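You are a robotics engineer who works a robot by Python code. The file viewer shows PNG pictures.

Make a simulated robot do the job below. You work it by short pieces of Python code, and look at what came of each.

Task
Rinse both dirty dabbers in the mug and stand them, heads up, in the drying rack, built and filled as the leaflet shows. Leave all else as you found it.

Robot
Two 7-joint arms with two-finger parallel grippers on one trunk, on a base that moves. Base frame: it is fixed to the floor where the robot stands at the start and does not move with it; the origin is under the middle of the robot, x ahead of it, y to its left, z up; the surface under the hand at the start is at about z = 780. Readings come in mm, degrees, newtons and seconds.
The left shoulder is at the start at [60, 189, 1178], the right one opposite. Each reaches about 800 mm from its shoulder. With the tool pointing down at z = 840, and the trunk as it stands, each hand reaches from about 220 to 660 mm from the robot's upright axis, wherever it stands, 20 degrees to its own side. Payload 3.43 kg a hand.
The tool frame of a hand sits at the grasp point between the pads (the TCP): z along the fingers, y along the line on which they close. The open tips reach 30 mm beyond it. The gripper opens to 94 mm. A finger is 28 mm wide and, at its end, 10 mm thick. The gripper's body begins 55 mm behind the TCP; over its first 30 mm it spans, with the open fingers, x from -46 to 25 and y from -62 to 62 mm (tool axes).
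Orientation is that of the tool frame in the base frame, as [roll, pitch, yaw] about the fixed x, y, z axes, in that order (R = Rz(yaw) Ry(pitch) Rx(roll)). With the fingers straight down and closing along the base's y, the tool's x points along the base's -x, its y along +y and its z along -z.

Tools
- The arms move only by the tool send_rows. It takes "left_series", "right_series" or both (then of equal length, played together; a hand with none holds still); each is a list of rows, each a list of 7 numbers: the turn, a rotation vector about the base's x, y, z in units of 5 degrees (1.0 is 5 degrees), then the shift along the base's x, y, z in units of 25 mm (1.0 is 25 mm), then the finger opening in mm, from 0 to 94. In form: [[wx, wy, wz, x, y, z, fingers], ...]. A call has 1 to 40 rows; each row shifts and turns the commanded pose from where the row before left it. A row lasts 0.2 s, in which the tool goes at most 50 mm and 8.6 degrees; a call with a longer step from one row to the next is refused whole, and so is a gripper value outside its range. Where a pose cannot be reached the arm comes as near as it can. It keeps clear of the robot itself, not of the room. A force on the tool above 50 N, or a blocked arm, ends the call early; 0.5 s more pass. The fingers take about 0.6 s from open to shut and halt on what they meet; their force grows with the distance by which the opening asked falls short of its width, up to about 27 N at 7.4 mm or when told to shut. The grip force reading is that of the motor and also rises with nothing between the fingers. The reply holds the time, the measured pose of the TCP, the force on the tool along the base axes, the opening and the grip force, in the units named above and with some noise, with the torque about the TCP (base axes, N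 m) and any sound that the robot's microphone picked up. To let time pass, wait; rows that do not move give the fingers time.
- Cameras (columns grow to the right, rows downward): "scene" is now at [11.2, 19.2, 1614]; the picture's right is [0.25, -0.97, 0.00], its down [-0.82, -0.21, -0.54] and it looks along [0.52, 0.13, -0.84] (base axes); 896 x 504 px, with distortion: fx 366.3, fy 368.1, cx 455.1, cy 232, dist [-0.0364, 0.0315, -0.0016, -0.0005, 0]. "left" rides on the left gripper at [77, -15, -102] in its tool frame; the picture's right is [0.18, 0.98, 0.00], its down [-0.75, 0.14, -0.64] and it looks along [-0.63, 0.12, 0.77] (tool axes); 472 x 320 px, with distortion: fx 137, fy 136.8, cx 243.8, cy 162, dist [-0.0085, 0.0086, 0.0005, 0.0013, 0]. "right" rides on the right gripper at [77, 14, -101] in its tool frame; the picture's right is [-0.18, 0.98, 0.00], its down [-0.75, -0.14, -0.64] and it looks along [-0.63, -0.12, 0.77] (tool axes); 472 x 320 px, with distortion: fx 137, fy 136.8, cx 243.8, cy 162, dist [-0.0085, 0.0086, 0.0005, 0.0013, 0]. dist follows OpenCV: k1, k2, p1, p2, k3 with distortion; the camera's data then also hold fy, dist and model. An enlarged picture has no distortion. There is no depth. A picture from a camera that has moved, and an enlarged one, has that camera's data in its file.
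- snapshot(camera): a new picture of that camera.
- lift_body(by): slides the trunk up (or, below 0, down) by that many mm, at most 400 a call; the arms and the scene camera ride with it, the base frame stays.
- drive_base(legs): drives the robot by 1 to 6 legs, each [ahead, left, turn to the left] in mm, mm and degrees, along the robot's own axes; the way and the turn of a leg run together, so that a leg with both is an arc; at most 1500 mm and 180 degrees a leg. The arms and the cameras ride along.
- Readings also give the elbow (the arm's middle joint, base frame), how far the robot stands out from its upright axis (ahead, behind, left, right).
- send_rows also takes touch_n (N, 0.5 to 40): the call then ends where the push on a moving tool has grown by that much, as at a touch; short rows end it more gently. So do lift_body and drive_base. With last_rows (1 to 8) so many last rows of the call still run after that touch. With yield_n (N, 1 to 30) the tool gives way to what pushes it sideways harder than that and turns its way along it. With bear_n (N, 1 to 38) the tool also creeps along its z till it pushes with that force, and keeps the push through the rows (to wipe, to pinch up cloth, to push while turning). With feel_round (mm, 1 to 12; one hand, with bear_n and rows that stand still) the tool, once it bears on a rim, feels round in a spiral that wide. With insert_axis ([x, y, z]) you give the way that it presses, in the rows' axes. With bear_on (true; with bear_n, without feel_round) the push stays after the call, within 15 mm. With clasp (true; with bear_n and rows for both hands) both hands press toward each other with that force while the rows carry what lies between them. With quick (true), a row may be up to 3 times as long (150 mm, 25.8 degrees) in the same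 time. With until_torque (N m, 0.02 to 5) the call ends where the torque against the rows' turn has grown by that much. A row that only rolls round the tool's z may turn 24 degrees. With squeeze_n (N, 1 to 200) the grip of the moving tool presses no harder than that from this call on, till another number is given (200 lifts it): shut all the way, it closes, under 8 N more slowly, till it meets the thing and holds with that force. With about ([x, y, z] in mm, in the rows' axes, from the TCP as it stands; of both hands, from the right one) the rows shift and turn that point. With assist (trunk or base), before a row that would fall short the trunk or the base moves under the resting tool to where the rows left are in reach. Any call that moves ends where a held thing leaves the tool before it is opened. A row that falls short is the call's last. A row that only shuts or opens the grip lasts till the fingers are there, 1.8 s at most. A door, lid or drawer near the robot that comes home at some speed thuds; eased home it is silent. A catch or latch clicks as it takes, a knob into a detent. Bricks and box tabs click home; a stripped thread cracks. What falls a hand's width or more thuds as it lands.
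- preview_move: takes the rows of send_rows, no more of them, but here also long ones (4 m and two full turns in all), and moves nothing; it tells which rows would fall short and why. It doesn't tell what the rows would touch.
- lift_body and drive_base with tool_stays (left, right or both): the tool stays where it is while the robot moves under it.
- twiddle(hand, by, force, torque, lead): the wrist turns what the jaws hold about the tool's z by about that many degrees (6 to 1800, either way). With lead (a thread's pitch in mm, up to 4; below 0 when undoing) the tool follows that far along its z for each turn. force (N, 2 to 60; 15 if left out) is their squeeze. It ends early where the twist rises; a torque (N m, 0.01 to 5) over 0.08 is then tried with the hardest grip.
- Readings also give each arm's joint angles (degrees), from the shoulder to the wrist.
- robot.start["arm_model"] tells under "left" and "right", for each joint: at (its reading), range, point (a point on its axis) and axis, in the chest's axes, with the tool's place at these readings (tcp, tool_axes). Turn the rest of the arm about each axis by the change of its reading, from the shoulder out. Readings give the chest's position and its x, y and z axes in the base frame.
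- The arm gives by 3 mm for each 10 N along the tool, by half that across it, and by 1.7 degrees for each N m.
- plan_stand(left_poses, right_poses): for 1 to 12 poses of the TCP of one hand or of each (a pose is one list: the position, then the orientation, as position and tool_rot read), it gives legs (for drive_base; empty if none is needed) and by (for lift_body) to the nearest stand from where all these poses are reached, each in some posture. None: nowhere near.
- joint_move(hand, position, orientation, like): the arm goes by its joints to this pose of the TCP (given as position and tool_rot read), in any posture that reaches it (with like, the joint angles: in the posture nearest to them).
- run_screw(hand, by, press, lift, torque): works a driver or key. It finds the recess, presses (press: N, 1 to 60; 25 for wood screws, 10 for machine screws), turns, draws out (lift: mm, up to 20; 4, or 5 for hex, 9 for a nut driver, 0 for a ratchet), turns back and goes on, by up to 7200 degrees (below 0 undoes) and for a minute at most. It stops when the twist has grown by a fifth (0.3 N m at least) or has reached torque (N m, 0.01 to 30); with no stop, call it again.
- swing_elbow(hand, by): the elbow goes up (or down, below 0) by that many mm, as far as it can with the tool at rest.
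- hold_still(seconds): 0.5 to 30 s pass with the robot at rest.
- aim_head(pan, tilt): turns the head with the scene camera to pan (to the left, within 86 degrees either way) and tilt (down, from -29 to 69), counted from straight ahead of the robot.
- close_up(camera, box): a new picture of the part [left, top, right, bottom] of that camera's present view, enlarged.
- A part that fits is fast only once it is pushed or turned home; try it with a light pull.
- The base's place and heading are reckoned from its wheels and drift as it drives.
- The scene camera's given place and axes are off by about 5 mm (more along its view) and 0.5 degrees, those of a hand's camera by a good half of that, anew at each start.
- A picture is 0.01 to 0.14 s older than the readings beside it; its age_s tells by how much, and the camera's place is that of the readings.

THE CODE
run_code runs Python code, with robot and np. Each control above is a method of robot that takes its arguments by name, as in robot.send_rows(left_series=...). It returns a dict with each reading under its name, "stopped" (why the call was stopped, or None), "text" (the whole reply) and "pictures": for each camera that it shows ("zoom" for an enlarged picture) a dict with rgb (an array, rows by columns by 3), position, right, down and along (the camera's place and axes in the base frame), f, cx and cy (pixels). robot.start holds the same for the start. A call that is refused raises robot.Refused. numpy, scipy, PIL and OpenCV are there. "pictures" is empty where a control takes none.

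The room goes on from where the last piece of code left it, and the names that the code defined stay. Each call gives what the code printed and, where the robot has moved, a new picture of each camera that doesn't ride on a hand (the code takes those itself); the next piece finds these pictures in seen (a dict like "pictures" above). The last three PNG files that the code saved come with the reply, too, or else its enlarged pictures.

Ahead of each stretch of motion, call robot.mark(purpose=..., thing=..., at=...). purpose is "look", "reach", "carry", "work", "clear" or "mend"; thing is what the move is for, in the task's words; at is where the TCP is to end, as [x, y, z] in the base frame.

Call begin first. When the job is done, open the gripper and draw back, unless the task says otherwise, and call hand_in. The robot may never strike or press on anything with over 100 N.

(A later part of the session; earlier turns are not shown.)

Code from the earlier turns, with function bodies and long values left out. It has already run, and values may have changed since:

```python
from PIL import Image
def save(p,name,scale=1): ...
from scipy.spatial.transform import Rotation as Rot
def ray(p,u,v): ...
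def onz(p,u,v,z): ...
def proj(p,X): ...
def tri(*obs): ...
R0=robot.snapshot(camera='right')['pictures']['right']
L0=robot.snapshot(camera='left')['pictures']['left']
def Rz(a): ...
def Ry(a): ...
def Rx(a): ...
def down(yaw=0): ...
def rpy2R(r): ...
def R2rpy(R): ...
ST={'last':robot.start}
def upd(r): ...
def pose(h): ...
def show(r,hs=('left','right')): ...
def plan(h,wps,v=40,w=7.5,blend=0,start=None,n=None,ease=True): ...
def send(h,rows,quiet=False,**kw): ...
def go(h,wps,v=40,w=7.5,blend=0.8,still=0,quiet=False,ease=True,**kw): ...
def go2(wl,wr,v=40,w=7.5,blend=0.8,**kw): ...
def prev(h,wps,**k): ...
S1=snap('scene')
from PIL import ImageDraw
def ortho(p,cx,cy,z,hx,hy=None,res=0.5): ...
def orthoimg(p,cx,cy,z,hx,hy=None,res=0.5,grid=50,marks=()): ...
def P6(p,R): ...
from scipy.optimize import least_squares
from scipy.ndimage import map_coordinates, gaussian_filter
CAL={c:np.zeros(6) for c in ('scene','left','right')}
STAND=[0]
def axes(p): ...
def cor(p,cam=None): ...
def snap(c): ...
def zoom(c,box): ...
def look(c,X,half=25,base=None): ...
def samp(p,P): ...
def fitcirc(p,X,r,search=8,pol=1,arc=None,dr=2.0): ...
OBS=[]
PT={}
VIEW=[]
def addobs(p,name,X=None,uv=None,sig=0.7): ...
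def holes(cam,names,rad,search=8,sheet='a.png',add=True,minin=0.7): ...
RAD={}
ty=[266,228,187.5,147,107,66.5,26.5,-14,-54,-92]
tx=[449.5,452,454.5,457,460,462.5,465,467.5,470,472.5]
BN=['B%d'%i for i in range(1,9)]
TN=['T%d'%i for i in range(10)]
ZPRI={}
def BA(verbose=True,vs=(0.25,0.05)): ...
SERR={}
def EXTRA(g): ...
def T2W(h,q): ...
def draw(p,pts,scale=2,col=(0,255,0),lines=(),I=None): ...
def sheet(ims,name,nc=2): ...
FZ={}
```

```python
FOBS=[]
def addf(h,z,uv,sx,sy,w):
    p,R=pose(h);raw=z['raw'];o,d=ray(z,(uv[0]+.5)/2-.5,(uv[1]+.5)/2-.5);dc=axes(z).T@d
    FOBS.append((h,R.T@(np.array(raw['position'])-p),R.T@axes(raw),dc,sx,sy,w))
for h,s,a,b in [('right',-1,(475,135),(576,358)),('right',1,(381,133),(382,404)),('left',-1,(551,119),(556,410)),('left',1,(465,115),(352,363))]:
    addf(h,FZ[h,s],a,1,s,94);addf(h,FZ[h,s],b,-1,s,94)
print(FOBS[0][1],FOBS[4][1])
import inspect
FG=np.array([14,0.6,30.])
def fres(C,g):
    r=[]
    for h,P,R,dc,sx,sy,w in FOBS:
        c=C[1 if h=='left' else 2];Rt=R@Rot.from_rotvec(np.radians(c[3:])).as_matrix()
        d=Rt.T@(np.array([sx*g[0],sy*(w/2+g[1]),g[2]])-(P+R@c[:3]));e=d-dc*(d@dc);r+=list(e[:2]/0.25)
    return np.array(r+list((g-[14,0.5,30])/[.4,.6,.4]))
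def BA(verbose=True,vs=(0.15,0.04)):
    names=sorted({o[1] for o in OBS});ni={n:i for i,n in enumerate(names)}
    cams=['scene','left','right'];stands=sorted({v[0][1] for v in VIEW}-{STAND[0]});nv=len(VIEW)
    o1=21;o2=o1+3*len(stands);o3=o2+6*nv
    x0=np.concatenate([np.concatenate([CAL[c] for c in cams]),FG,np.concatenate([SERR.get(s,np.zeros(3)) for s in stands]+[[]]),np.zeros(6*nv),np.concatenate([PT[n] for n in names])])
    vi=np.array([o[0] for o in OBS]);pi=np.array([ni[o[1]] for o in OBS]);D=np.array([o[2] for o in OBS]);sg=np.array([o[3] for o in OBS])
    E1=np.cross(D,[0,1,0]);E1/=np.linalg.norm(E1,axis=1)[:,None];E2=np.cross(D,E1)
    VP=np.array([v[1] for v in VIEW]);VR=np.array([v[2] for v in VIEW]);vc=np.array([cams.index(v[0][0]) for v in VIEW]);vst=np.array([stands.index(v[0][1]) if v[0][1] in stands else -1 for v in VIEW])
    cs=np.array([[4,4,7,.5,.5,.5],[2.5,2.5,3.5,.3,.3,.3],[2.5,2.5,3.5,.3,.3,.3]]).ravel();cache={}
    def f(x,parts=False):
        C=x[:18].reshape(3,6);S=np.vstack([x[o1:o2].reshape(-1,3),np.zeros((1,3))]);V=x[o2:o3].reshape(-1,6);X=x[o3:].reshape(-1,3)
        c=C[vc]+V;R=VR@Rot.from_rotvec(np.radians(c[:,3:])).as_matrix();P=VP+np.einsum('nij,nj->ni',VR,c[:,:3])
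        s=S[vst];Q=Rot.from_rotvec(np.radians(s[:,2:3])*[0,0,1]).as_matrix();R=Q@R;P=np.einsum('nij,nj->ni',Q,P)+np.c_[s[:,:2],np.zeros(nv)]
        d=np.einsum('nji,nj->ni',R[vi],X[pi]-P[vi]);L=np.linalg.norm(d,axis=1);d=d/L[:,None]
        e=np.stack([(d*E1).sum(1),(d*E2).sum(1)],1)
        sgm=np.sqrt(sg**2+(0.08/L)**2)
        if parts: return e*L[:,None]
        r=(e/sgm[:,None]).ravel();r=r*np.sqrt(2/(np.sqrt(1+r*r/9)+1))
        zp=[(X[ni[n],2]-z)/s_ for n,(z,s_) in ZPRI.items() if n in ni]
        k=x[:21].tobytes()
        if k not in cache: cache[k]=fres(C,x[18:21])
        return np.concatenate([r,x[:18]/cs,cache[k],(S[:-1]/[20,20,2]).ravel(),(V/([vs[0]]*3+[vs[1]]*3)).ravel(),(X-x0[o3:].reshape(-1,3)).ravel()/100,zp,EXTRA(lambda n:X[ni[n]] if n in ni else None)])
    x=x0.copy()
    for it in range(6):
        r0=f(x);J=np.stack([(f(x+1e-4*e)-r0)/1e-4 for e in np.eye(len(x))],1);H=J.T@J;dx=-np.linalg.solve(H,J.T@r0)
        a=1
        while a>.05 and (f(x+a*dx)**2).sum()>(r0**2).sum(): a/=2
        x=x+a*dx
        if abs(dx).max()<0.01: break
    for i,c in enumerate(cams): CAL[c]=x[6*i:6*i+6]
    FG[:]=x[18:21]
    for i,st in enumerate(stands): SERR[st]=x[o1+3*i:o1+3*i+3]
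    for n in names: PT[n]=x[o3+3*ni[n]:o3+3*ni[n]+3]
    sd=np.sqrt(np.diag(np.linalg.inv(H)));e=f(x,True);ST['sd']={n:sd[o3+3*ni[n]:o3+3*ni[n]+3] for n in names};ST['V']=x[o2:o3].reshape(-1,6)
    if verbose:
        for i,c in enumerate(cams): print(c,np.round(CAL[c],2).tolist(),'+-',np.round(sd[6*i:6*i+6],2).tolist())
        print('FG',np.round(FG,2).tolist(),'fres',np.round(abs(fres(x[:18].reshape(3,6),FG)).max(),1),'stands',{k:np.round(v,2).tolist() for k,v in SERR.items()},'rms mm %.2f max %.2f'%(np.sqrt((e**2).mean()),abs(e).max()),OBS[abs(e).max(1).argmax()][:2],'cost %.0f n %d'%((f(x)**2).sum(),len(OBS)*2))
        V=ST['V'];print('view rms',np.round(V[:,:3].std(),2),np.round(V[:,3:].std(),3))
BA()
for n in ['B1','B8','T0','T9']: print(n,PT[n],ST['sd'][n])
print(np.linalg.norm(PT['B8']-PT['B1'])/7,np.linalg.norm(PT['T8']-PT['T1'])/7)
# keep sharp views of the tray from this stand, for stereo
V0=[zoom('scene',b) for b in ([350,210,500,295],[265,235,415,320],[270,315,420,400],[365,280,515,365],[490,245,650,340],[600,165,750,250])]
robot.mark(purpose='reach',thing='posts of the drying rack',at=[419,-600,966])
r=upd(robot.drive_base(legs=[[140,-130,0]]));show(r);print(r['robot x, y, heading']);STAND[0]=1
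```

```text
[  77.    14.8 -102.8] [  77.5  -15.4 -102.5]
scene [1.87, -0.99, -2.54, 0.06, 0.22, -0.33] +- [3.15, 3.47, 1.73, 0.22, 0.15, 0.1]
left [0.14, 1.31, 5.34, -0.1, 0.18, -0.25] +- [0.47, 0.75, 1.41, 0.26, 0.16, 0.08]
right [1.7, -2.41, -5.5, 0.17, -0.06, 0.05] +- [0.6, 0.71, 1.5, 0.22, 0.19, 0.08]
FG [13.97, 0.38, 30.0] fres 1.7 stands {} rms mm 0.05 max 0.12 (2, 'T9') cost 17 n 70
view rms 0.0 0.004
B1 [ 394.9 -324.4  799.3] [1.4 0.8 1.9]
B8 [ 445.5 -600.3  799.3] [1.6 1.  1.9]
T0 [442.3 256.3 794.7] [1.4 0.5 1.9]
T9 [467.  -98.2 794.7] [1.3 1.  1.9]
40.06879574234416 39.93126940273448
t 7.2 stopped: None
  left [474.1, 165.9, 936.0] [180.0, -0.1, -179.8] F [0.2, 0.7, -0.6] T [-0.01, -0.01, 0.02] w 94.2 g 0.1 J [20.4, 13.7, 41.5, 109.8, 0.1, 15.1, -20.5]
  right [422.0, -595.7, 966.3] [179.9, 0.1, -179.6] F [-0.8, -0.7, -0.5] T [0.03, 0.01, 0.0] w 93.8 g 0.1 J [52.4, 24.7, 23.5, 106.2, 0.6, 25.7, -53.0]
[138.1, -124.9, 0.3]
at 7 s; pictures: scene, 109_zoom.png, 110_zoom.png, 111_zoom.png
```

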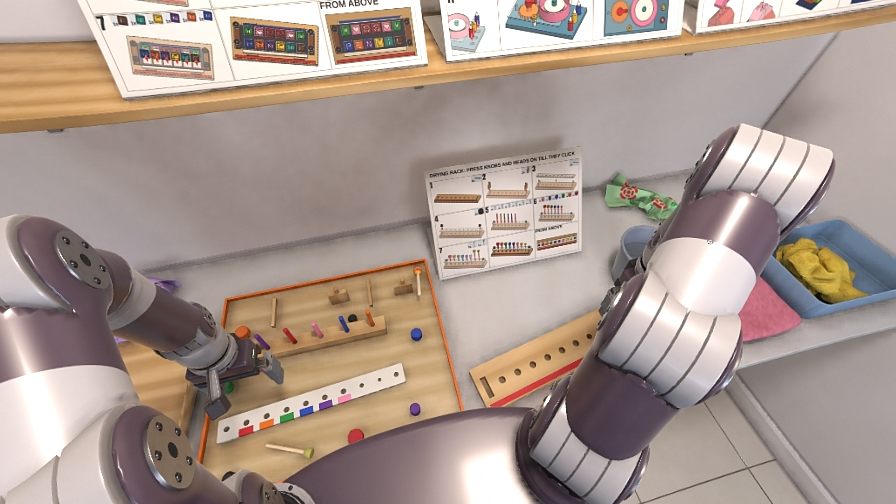

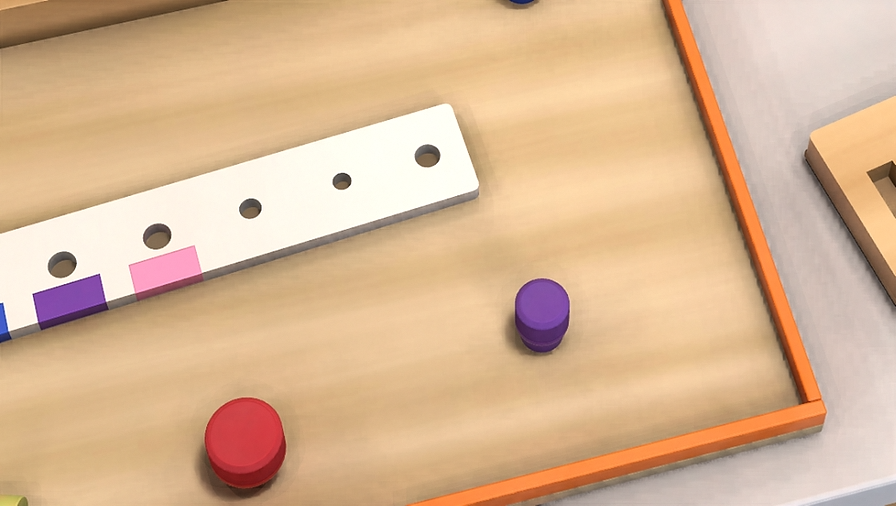

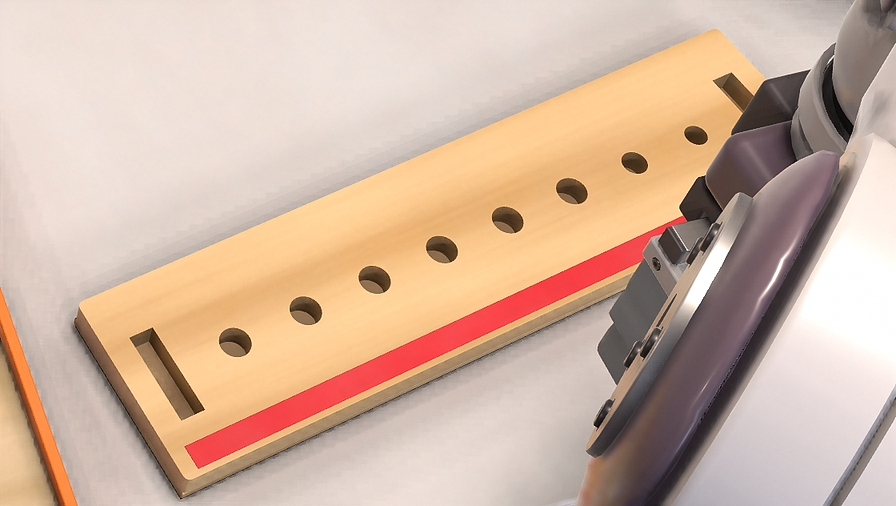

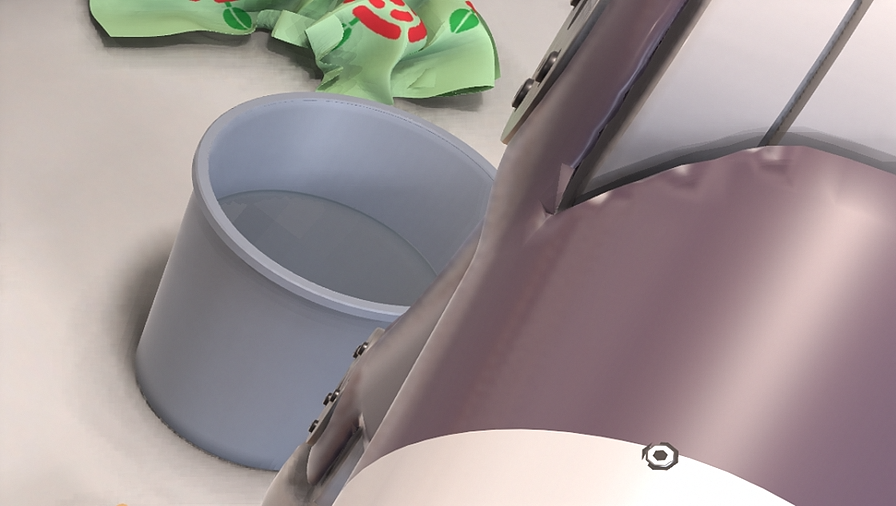

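```python
def holes(cam,names,rad=None,search=4,sheetname=None,add=True,minin=0.9,quiet=False):
    rad=rad or RAD;b=snap(cam);tiles=[];out={}
    for n in names:
        X=PT[n];uv=proj(b,X);H,W=b['rgb'].shape[:2]
        if not(5<uv[0]<W-5 and 5<uv[1]<H-5) or (X-b['position'])@b['along']<0: continue
        z=look(cam,X,15,b);C,r,e,inl=fitcirc(z,X,rad[n],search)
        ok=inl>=minin and abs(r-rad[n])<0.6
        if ok:
            out[n]=C
            if not quiet: print(' ',cam,n,C,'d',C-X,'r %.2f'%r)
        if ok and add: addobs(z,n,C)
        t=orthoimg(z,C[0],C[1],C[2],12,12,0.15,0,[(C[0],C[1],r)]);ImageDraw.Draw(t).text((2,2),n+('' if ok else ' REJ'),fill=(0,0,255));tiles.append(t)
    if tiles and sheetname: sheet(tiles,sheetname,min(6,len(tiles)))
    return out
for i,n in enumerate(BN): RAD[n]=([7.7]*6+[6.5,5.8])[i]
for i,n in enumerate(TN): RAD[n]=([5.5]+[5.9]*6+[4.7,4.0,5.5])[i]
holes('scene',BN+TN,search=8);holes('right',BN,search=8);holes('left',TN,search=8)
BA()
for n in ['B1','B8','T0','T9']: print(n,PT[n],ST['sd'][n])
print(np.linalg.norm(PT['B8']-PT['B1'])/7,np.linalg.norm(PT['T8']-PT['T1'])/7)
Zp=zoom('scene',[300,255,450,340]);save(Zp,'a.png',1.5)
save(snap('right'),'b.png',2);save(snap('left'),'c.png',2)
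```

```text
scene B1 [ 391.9 -321.9  799.3] d [-3.   2.5  0. ] r 7.73
  scene B2 [ 399.1 -361.3  799.3] d [-3.1  2.5  0. ] r 7.74
  scene B3 [ 406.2 -400.7  799.3] d [-3.2  2.5  0. ] r 7.74
  scene B4 [ 413.3 -440.1  799.3] d [-3.4  2.6  0. ] r 7.75
  scene B5 [ 420.6 -479.6  799.3] d [-3.2  2.6  0. ] r 7.74
  scene B6 [ 427.7 -519.   799.3] d [-3.4  2.5  0. ] r 7.74
  scene B7 [ 434.7 -558.4  799.3] d [-3.6  2.5  0. ] r 6.54
  scene T0 [440.2 258.4 794.7] d [-2.2  2.1  0. ] r 5.54
  scene T1 [442.8 220.6 794.7] d [-2.2  2.1  0. ] r 5.93
  scene T2 [445.5 180.8 794.7] d [-2.2  2.1  0. ] r 5.93
  scene T3 [448.3 140.9 794.7] d [-2.2  2.   0. ] r 5.92
  scene T4 [451.  101.1 794.7] d [-2.3  2.   0. ] r 5.92
  scene T5 [453.7  61.3 794.7] d [-2.4  2.1  0. ] r 5.92
  scene T6 [456.4  21.5 794.7] d [-2.5  2.1  0. ] r 5.92
  scene T7 [459.1 -18.4 794.7] d [-2.5  2.1  0. ] r 4.72
  scene T8 [461.9 -58.2 794.7] d [-2.4  2.2  0. ] r 4.03
  scene T9 [464.3 -96.  794.7] d [-2.7  2.2  0. ] r 5.52
  right B1 [ 390.4 -323.4  799.3] d [-4.5  1.   0. ] r 7.74
  right B2 [ 397.8 -362.7  799.3] d [-4.5  1.1  0. ] r 7.75
  right B3 [ 405.1 -402.   799.3] d [-4.3  1.2  0. ] r 7.75
  right B4 [ 412.3 -441.3  799.3] d [-4.3  1.4  0. ] r 7.75
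  right B5 [ 419.7 -480.6  799.3] d [-4.1  1.6  0. ] r 7.75
  right B6 [ 427.  -519.9  799.3] d [-4.1  1.6  0. ] r 7.75
  right B7 [ 434.2 -559.1  799.3] d [-4.1  1.8  0. ] r 6.55
  right B8 [ 441.6 -598.5  799.3] d [-3.9  1.8  0. ] r 5.87
  left T0 [440.7 258.4 794.7] d [-1.6  2.1  0. ] r 5.48
  left T1 [443.2 220.7 794.7] d [-1.8  2.2  0. ] r 5.87
  left T2 [445.8 181.  794.7] d [-1.9  2.3  0. ] r 5.87
  left T3 [448.4 141.3 794.7] d [-2.1  2.3  0. ] r 5.86
  left T4 [451.1 101.6 794.7] d [-2.2  2.4  0. ] r 5.89
  left T5 [453.7  61.8 794.7] d [-2.4  2.6  0. ] r 5.89
  left T6 [456.3  22.1 794.7] d [-2.6  2.7  0. ] r 5.88
  left T7 [458.9 -17.7 794.7] d [-2.7  2.8  0. ] r 4.68
  left T8 [461.5 -57.4 794.7] d [-2.8  3.   0. ] r 3.99
  left T9 [464.  -95.2 794.7] d [-3.   2.9  0. ] r 5.49
scene [3.27, -1.29, -2.66, 0.03, 0.19, -0.26] +- [2.07, 2.44, 1.5, 0.16, 0.11, 0.07]
left [-0.17, 1.41, 5.45, -0.05, 0.3, -0.24] +- [0.28, 0.6, 1.41, 0.19, 0.08, 0.06]
right [2.21, -1.95, -5.31, 0.34, -0.24, 0.12] +- [0.34, 0.53, 1.48, 0.14, 0.1, 0.05]
FG [13.94, 0.36, 30.0] fres 2.0 stands {0: [-2.99, 3.1, -0.08]} rms mm 0.05 max 0.19 (4, 'B1') cost 25 n 140
view rms 0.02 0.011
B1 [ 391.4 -322.5  798.4] [0.9 0.4 1.5]
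B8 [ 441.4 -598.6  798.4] [1.  0.4 1.5]
T0 [440.7 259.  793.2] [0.9 0.5 1.5]
T9 [464.5 -96.3 793.2] [0.9 0.4 1.5]
40.08495097263377 40.02420777617201
at 7 s; pictures: a.png, b.png, c.png
```

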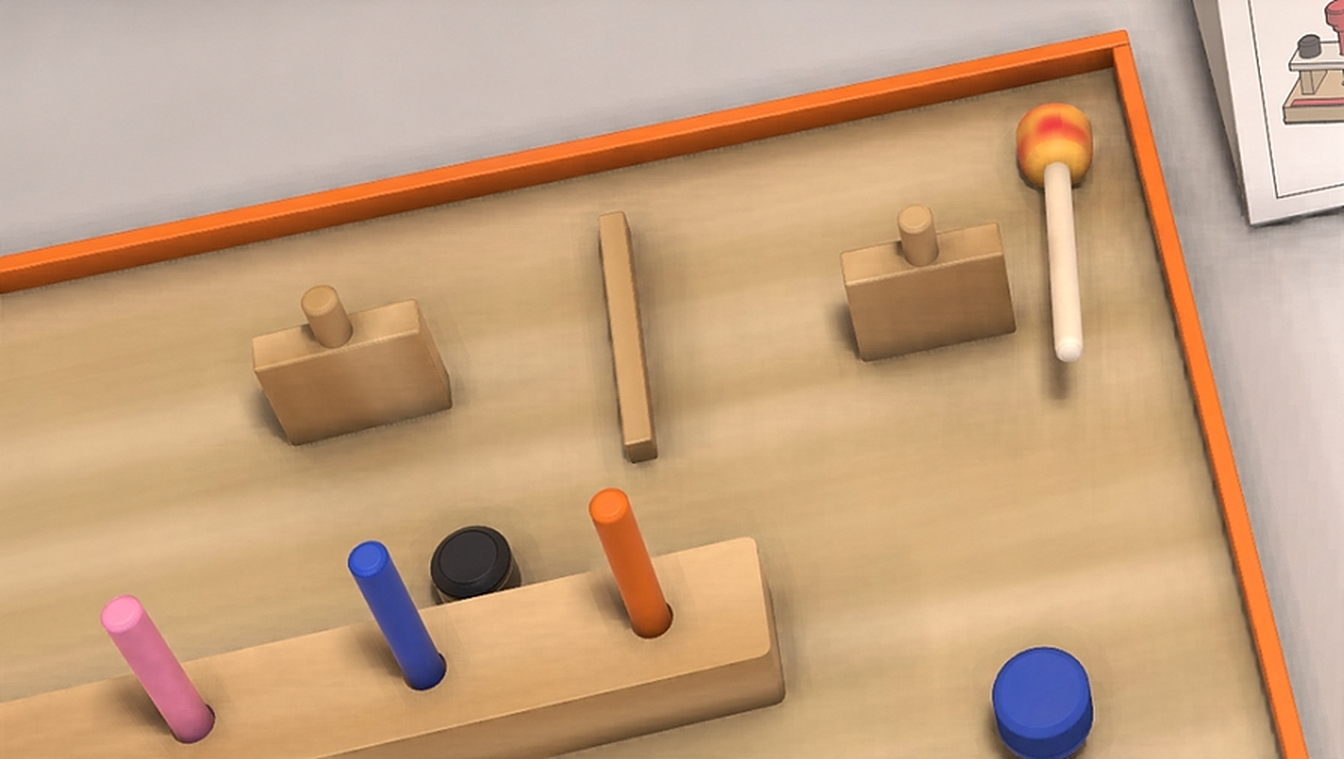

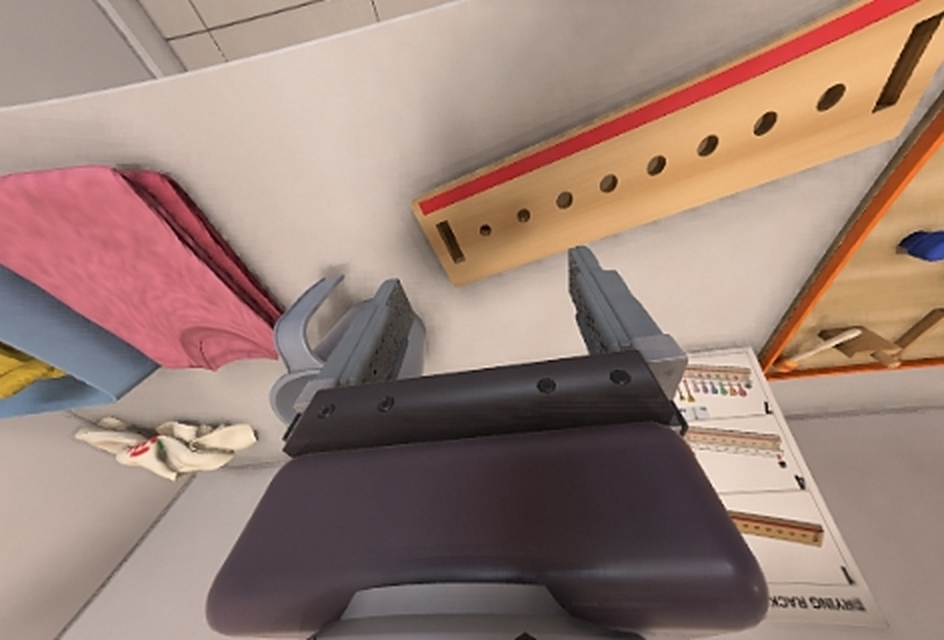

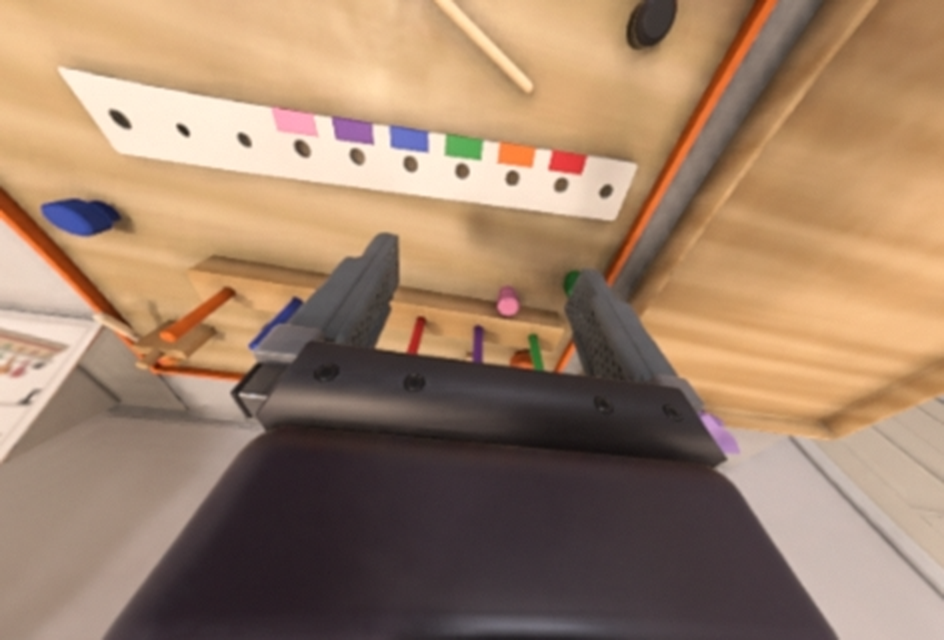

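```python
def cur(p):
    q=cor(p)
    if q['stand']!=STAND[0]:
        s=SERR[q['stand']];Q=Rz(s[2]);q['position']=Q@q['position']+[s[0],s[1],0]
        for k in('right','down','along'): q[k]=Q@q[k]
    return q
def px(uv,s): return ((uv[0]+.5)/s-.5,(uv[1]+.5)/s-.5)
a1=cur(Zp);a0=cur(V0[0])
obsA={1:[(256,371),(420,331),(252,339),(415,300),(294,444),(451,407),(320,300)],0:[(197,292),(342,257),(192,267),(337,235),(220,373),(358,342),(257,224)]}
obsB={1:[(845,286),(1003,255),(840,254),(998,223),(863,361),(1015,331),(915,219)],0:[(718,221),(861,194),(714,197),(855,172),(726,305),(863,281),(786,158)]}
def postpts(x,y,a,z0,w,t,h,hp):
    return np.array([[-t/2,w/2,h],[-t/2,-w/2,h],[t/2,w/2,h],[t/2,-w/2,h],[-t/2,w/2,0],[-t/2,-w/2,0],[0,0,h+hp]])@Rz(a).T+[x,y,z0]
def f(x):
    r=[]
    for k,ob in enumerate((obsA,obsB)):
        P=postpts(*x[3*k:3*k+3],*x[6:])
        for s,p in ((1,a1),(0,a0)): r+=list((proj(p,P)-np.array([px(u,1.5) for u in ob[s]])).ravel())
    return np.array(r)
s=least_squares(f,[690,15,0,675,-150,0,787,46,12,42,20]);print(s.x,np.abs(s.fun).max());POST=s.x
zs=look('right',[448,-636,798],30);zl=look('scene',[385,-285,798],30);zl2=look('right',[385,-285,798],30)
sheet([orthoimg(zs,448,-636,798.4,35,25,0.1,10),orthoimg(zl,385,-285,798.4,35,25,0.1,10),orthoimg(zl2,385,-285,798.4,35,25,0.1,10)],'a.png',3)
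zr=look('right',[680,-160,810],50);save(zr,'b.png',2)
```

```text
[ 688.5   13.7    1.8  673.5 -150.1   -1.5  786.2   45.4   10.4   42.7   18.8] 1.6122303380269614
at 7 s; pictures: a.png, b.png
```

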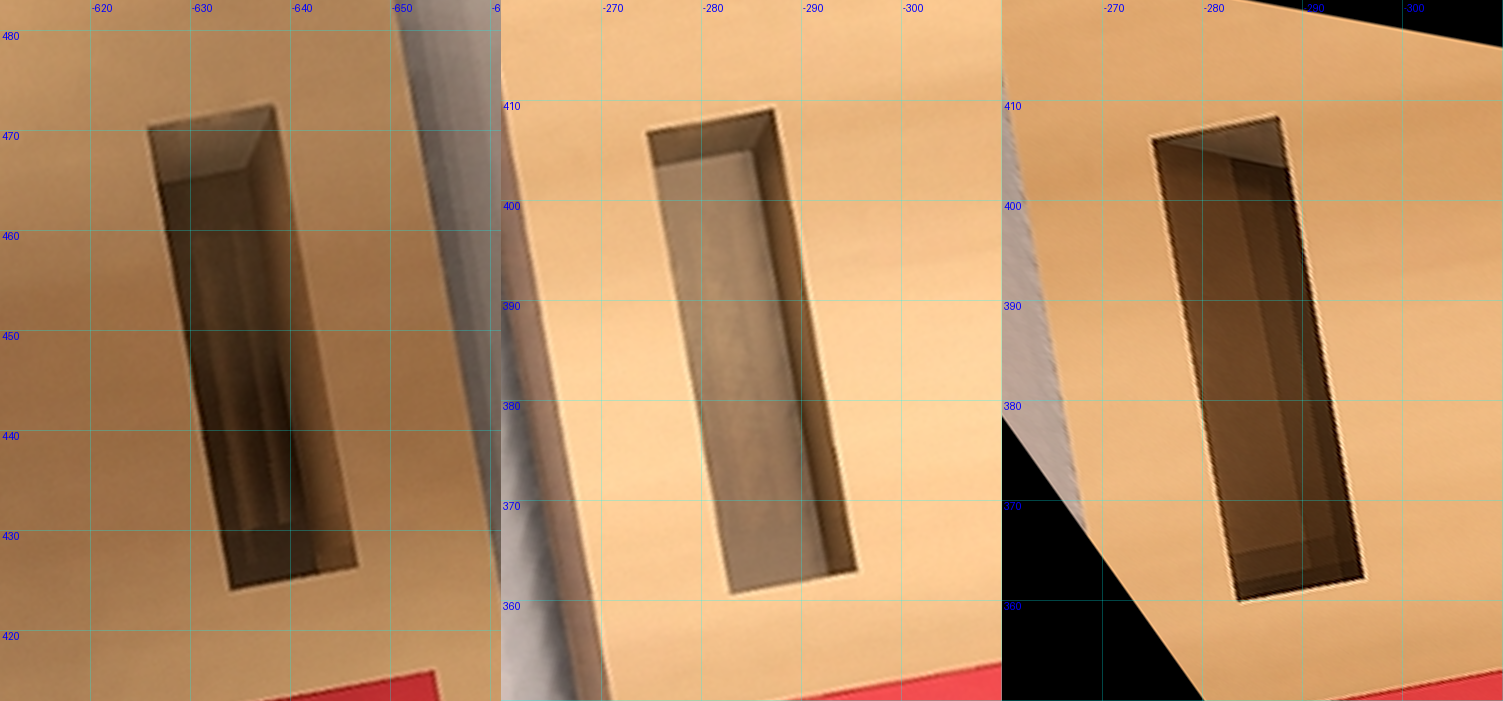

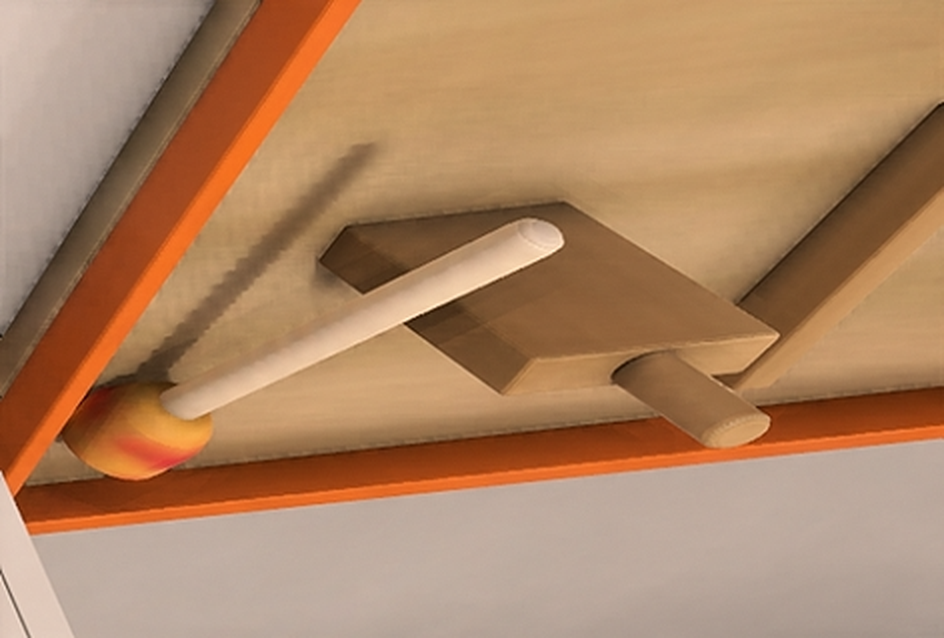

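```python
S1c=cur(dict(S1,cam='scene',stand=0,raw=S1));S2=snap('scene')
print('shelf card corner',tri((S1c,235,45),(S2,124,98)))
print('leaflet TL',tri((S1c,459,129),(S2,425,170)),'TR',tri((S1c,596,111),(S2,581,147)),'BL',tri((S1c,470,230),(S2,442,279)))
print('dabber tip',tri((a1,*px((1069,349),1.5)),(a0,*px((923,276),1.5)),(zr,*px((541,234),2))))
print('dabber neck',tri((a1,*px((1056,174),1.5)),(a0,*px((893,148),1.5)),(zr,*px((184,402),2))))
print('post B peg',tri((a1,*px((915,219),1.5)),(a0,*px((786,158),1.5)),(zr,*px((737,430),2))))
print('post B FR bottom',tri((a1,*px((1015,331),1.5)),(a0,*px((863,281),1.5)),(zr,*px((345,226),2))),'FL',tri((a1,*px((863,361),1.5)),(zr,*px((565,201),2))))
prev('right',[([560,-290,960],down(-50)),([673.5,-150,900],down(-91.5),40),([673.5,-150,838],None)])
```

```text
shelf card corner (array([ 721.7,  172.8, 1357.6]), [0.0, 0.0])
leaflet TL (array([ 841.5, -255.6, 1040.7]), [0.3, 0.3]) TR (array([ 834.9, -672.2, 1036.8]), [0.4, 0.4]) BL (array([ 692.3, -254.7,  783.8]), [2.0, 2.0])
dabber tip (array([ 635.6, -185. ,  822.7]), [0.5, 0.3, 0.7])
dabber neck (array([ 712.1, -194.3,  796.4]), [0.4, 0.1, 0.4])
post B peg (array([ 673.6, -150.2,  847.2]), [0.1, 0.2, 0.3])
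post B FR bottom (array([ 667.9, -172.7,  785.4]), [0.4, 0.2, 0.2]) FL (array([ 669.1, -127.2,  785.2]), [0.4, 0.4])
every row is in reach
at 7 s; pictures: scene
```

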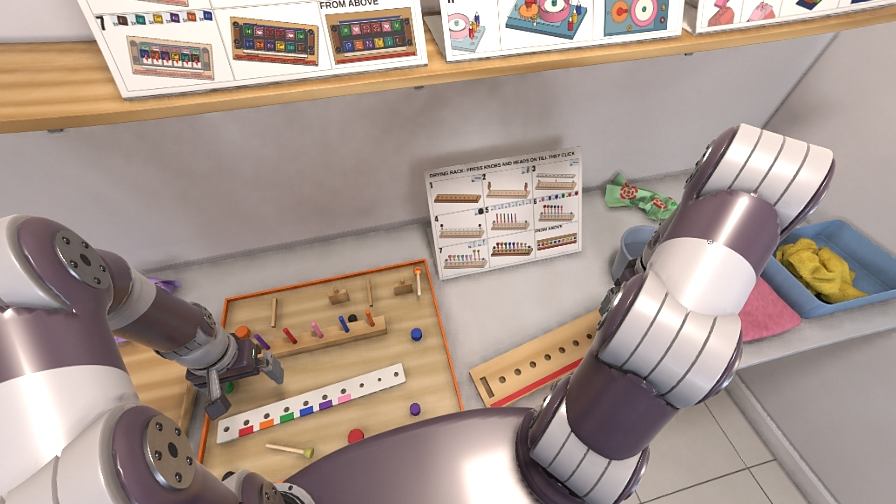

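```python
V1=[zoom('scene',b) for b in ([300,255,450,340],[215,290,365,375],[205,400,355,485],[320,355,470,440],[455,320,605,410])]
robot.mark(purpose='reach',thing='post of the drying rack',at=[673.5,-150,838])
go('right',[([570,-290,955],down(-55),60),([673.5,-150.1,915],down(-91.5),40),([673.5,-150.1,885],None,40)],still=1)
def postlines(c,R,w=45.4,t=10.8,h=42.7):
    # c: centre of the underside, R: axes (x thickness, y width, z up)
    V=lambda a,b,z:c+R@np.array([a*t/2,b*w/2,z])
    L=[[V(-1,-1,z),V(-1,1,z),V(1,1,z),V(1,-1,z),V(-1,-1,z)] for z in(0,h)]+[[V(a,b,0),V(a,b,h)] for a in(-1,1) for b in(-1,1)]
    return [np.array(l) for l in L]
def circ(c,r,R=np.eye(3)):
    a=np.linspace(0,2*np.pi,41);return np.array(c)+np.stack([np.cos(a)*r,np.sin(a)*r,0*a],1)@R.T
z=look('right',[673.5,-150,815],35);cB=np.array([673.6,-150.1,785.6])
draw(z,[],2.5,lines=postlines(cB,Rz(-1.5))+[circ(cB+[0,0,61.5],4.3)]).save('a.png');save(snap('right'),'b.png',2)
```

```text
t 11.6 stopped: None
  right [670.8, -148.2, 884.8] [179.9, 0.1, 88.3] F [-0.6, 0.8, -0.5] T [0.01, -0.02, -0.02] w 41.1 g 0.0 J [-19.1, 58.0, 14.3, 68.0, -0.1, 39.5, 111.1]
  > right joints allow a turn about the tool's z of: [60.0, -280.0]
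at 12 s; pictures: scene, a.png, b.png
```

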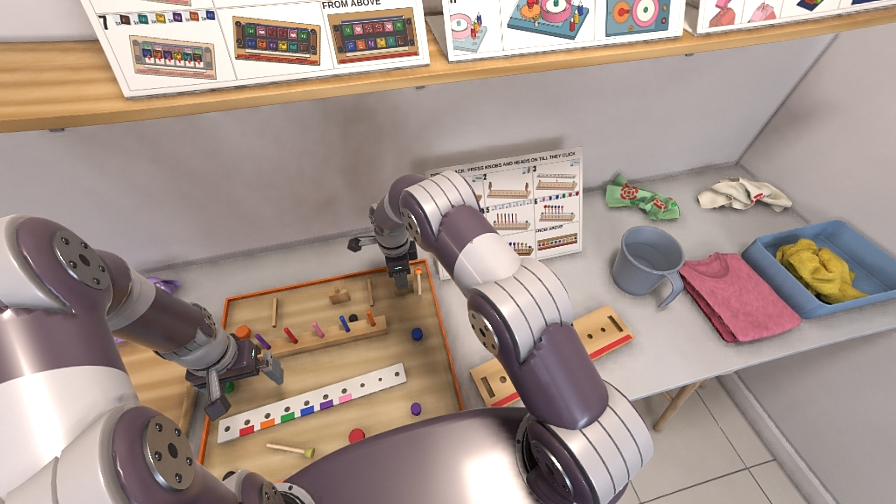

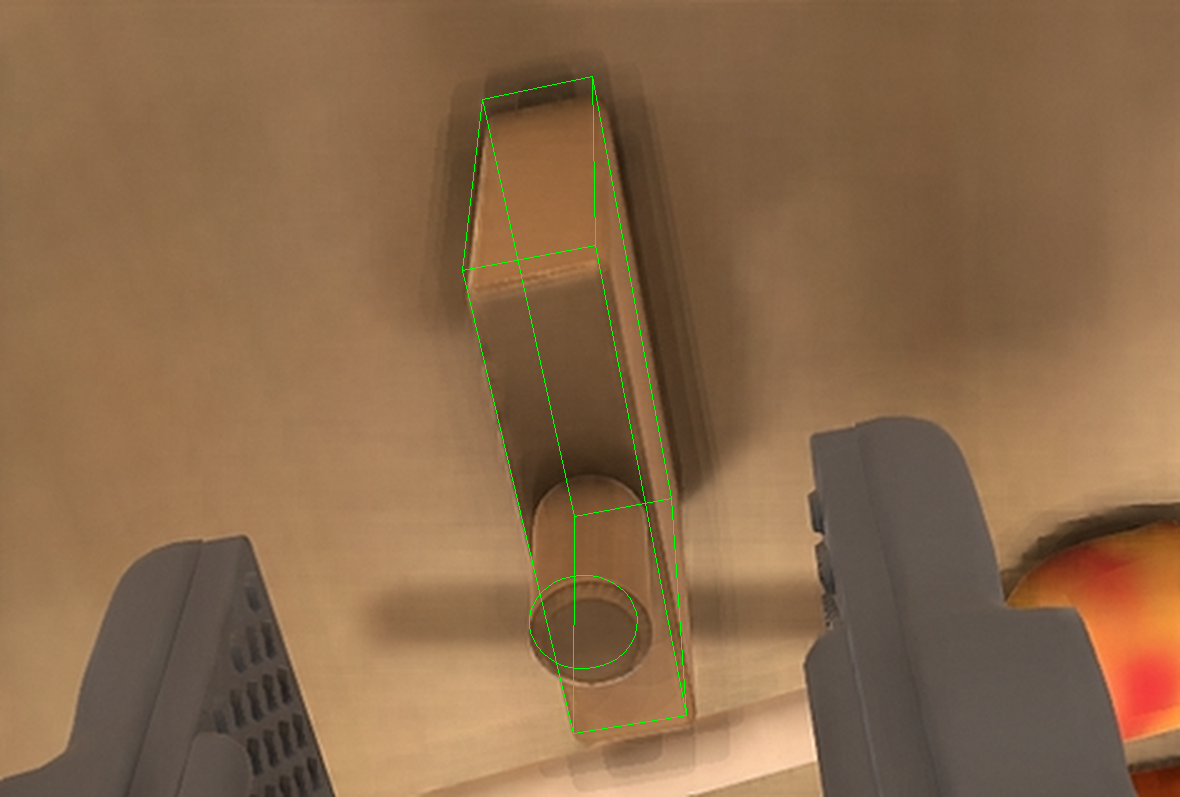

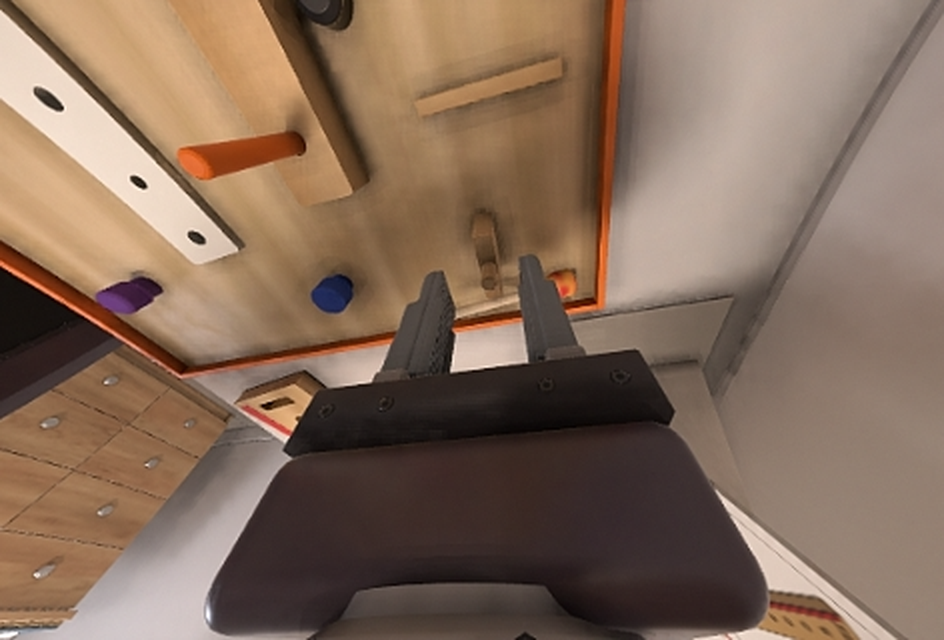

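```python
r=robot.snapshot(camera='right');print([k for k in r]);print(r['text'][:300])
p,R=pose('right');print(R.T@(r['pictures']['right']['position']-p))
holes('right',TN[6:]);holes('scene',BN[6:])
zpk=look('right',[673.5,-150,847],12);C,rr,e,inl=fitcirc(zpk,[673.8,-151.3,847.2],3.9,0,0,dr=0.6);print(C,rr,e,inl)
sheet([orthoimg(zpk,673.6,-150.5,847.2,10,10,0.04,2,[(C[0],C[1],rr)])],'a.png',1)
BA()
Zm1=zoom('scene',[580,215,740,310]);save(Zm1,'b.png',1.5)
```

```text
['stopped', 'text', 'taken', 'pictures']
taken
[  76.5   15.8 -100.3]
  right T7 [461.4 -21.4 793.2] d [ 2.1 -2.9  0. ] r 4.71
  right T8 [464.1 -60.9 793.1] d [ 2.1 -2.5  0. ] r 4.01
  right T9 [466.5 -98.5 793.2] d [ 1.9 -2.2  0. ] r 5.50
  scene B7 [ 434.4 -559.2  798.4] d [ 0.2 -0.1  0. ] r 6.55
  scene B8 [ 441.5 -598.6  798.4] d [0. 0. 0.] r 5.86
[ 673.7 -151.9  847.2] 4.112827191453553 0.18536667846364163 0.6666666666666666
scene [4.92, -0.1, -4.5, 0.12, 0.16, -0.17] +- [1.96, 2.37, 1.06, 0.16, 0.11, 0.06]
left [-0.25, 1.36, 4.35, -0.13, 0.3, -0.19] +- [0.27, 0.53, 0.75, 0.18, 0.08, 0.06]
right [2.86, -1.31, -7.11, 0.48, -0.47, 0.12] +- [0.23, 0.45, 0.75, 0.12, 0.05, 0.05]
FG [14.06, 0.82, 30.04] fres 2.1 stands {0: [-3.06, 3.09, -0.04]} rms mm 0.05 max 0.18 (1, 'B3') cost 34 n 150
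view rms 0.02 0.01
at 12 s; pictures: a.png, b.png
```

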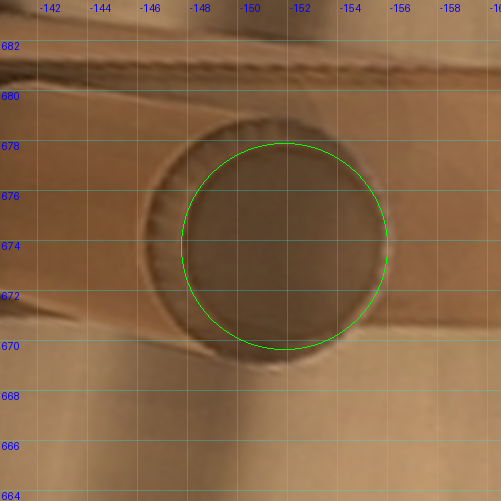

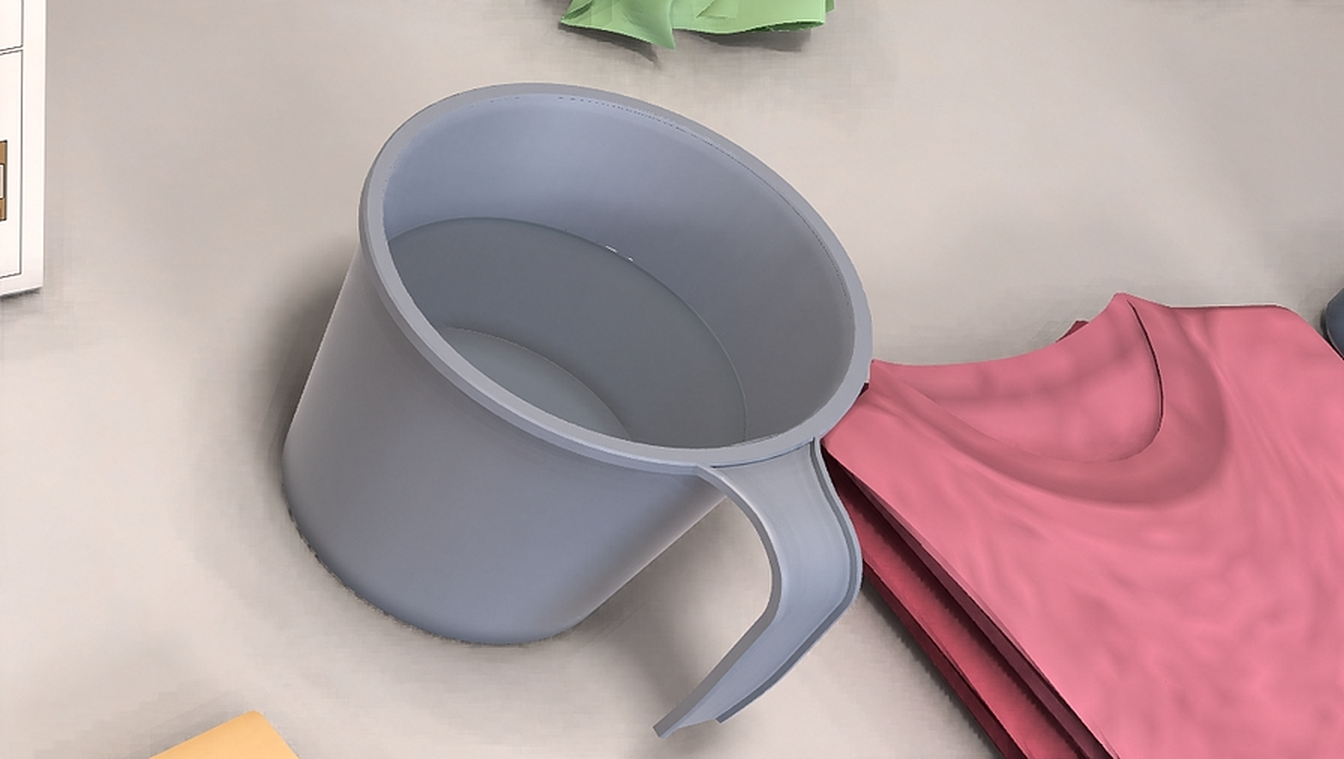

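```python
for i in range(3):
    r=upd(robot.hold_still(seconds=0.5))
    for h in('right','left'):
        c=robot.snapshot(camera=h)['pictures'][h];p,R=pose(h)
        print(h,p,r[h+'_tool_rot'],c['position'],R.T@(c['position']-p),np.round(R.T@c['along'],4).tolist(),np.round(R.T@c['right'],4).tolist())
print(r['robot x, y, heading'],r['chest position'])
```

```text
right [ 670.8 -148.2  884.8] [179.9, 0.1, 88.3] [688.7 -72.  985. ] [  76.5   15.8 -100.3] [-0.6309, -0.1188, 0.7666] [-0.1846, 0.9828, 0.0002]
left [474.1 168.1 935.8] [-179.9, 0.0, -179.8] [ 395.8  153.2 1038. ] [  78.4  -14.8 -102.2] [-0.6294, 0.119, 0.7679] [0.1839, 0.9829, -0.0017]
right [ 670.7 -148.2  884.8] [179.9, 0.1, 88.3] [688.7 -72.  985. ] [  76.5   15.9 -100.3] [-0.631, -0.1188, 0.7666] [-0.1846, 0.9828, 0.0002]
left [474.1 168.1 935.8] [-179.9, 0.0, -179.8] [ 395.7  153.2 1038. ] [  78.5  -14.8 -102.2] [-0.6293, 0.119, 0.768] [0.1839, 0.9829, -0.0017]
right [ 670.7 -148.2  884.8] [179.9, 0.1, 88.3] [688.7 -72.  985. ] [  76.5   15.9 -100.3] [-0.631, -0.1188, 0.7666] [-0.1846, 0.9828, 0.0002]
left [474.1 168.1 935.8] [-179.9, 0.0, -179.8] [ 395.8  153.2 1038. ] [  78.4  -14.8 -102.2] [-0.6294, 0.119, 0.7679] [0.1839, 0.9829, -0.0017]
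[138.0, -124.8, 0.3] [142.3, -123.8, 1178.0]
at 13 s; pictures: scene
```

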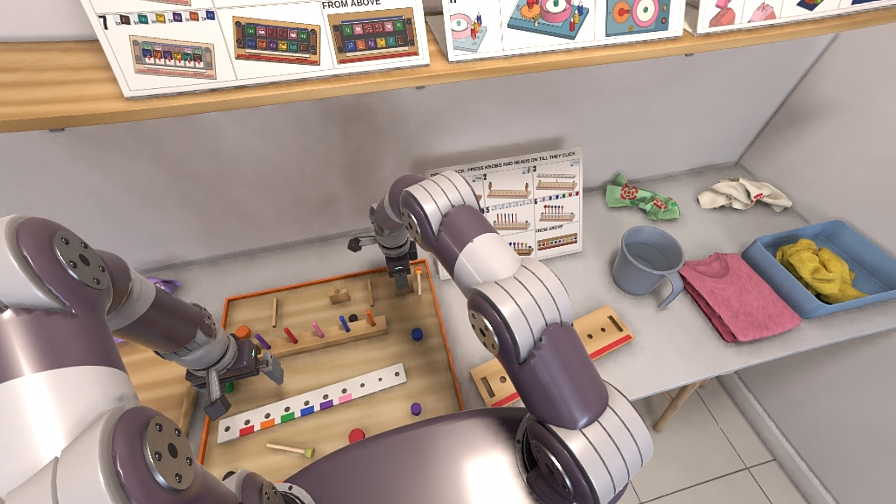

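```python
for v,e in zip(VIEW,ST['V']): print(v[0][:3],np.round(e,2).tolist())
holes('left',['T0','T4','T9'],add=False);holes('scene',['T0','T9','B8'],add=False)
for h,P,R,dc,sx,sy,w in FOBS[::4]: print(h,P)
print(L0['position'],robot.start['left_position'],R0['position'],robot.start['right_position'])
```

```text
('scene', 0, (np.float64(18.4), np.float64(-21.3), np.float64(1624.0))) [0.0, -0.01, -0.01, 0.01, 0.0, 0.0]
('right', 0, (np.float64(201.8), np.float64(-456.4), np.float64(1069.0))) [-0.03, 0.0, 0.02, -0.0, -0.01, -0.0]
('left', 0, (np.float64(255.8), np.float64(275.0), np.float64(1038.1))) [0.04, -0.01, 0.01, 0.0, 0.01, 0.01]
('scene', 1, (np.float64(160.2), np.float64(-146.6), np.float64(1624.0))) [0.01, 0.01, 0.01, -0.01, -0.0, -0.0]
('right', 1, (np.float64(344.7), np.float64(-581.0), np.float64(1068.6))) [0.01, 0.02, -0.02, -0.0, 0.01, 0.02]
('left', 1, (np.float64(396.1), np.float64(150.9), np.float64(1038.5))) [-0.07, -0.01, 0.03, -0.0, -0.01, -0.02]
('right', 1, (np.float64(688.7), np.float64(-72.0), np.float64(985.0))) [-0.03, -0.02, -0.05, 0.01, -0.02, 0.0]
('scene', 1, (np.float64(160.4), np.float64(-143.2), np.float64(1624.0))) [-0.0, 0.0, -0.0, -0.0, -0.0, 0.0]
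  left T0 [440.9 259.4 793.4] d [0.3 0.2 0. ] r 5.52
  left T4 [451.4 101.2 793.4] d [0.3 0.1 0. ] r 5.93
  left T9 [464.6 -96.6 793.4] d [0.4 0.3 0. ] r 5.52
  scene T0 [440.7 259.  793.4] d [ 0.2 -0.2  0. ] r 5.56
  scene T9 [464.3 -97.  793.4] d [ 0.1 -0.1  0. ] r 5.55
  scene B8 [ 440.  -598.9  799.8] d [-0. -0.  0.] r 5.83
right [  77.    14.8 -102.8]
left [  77.5  -15.4 -102.5]
[ 254.8  276.  1037.6] [333.0, 290.7, 935.7] [ 273.3   26.  1055.8] [351.3, 10.2, 954.9]
at 13 s; pictures: 203_zoom.png, 204_zoom.png, 205_zoom.png
```

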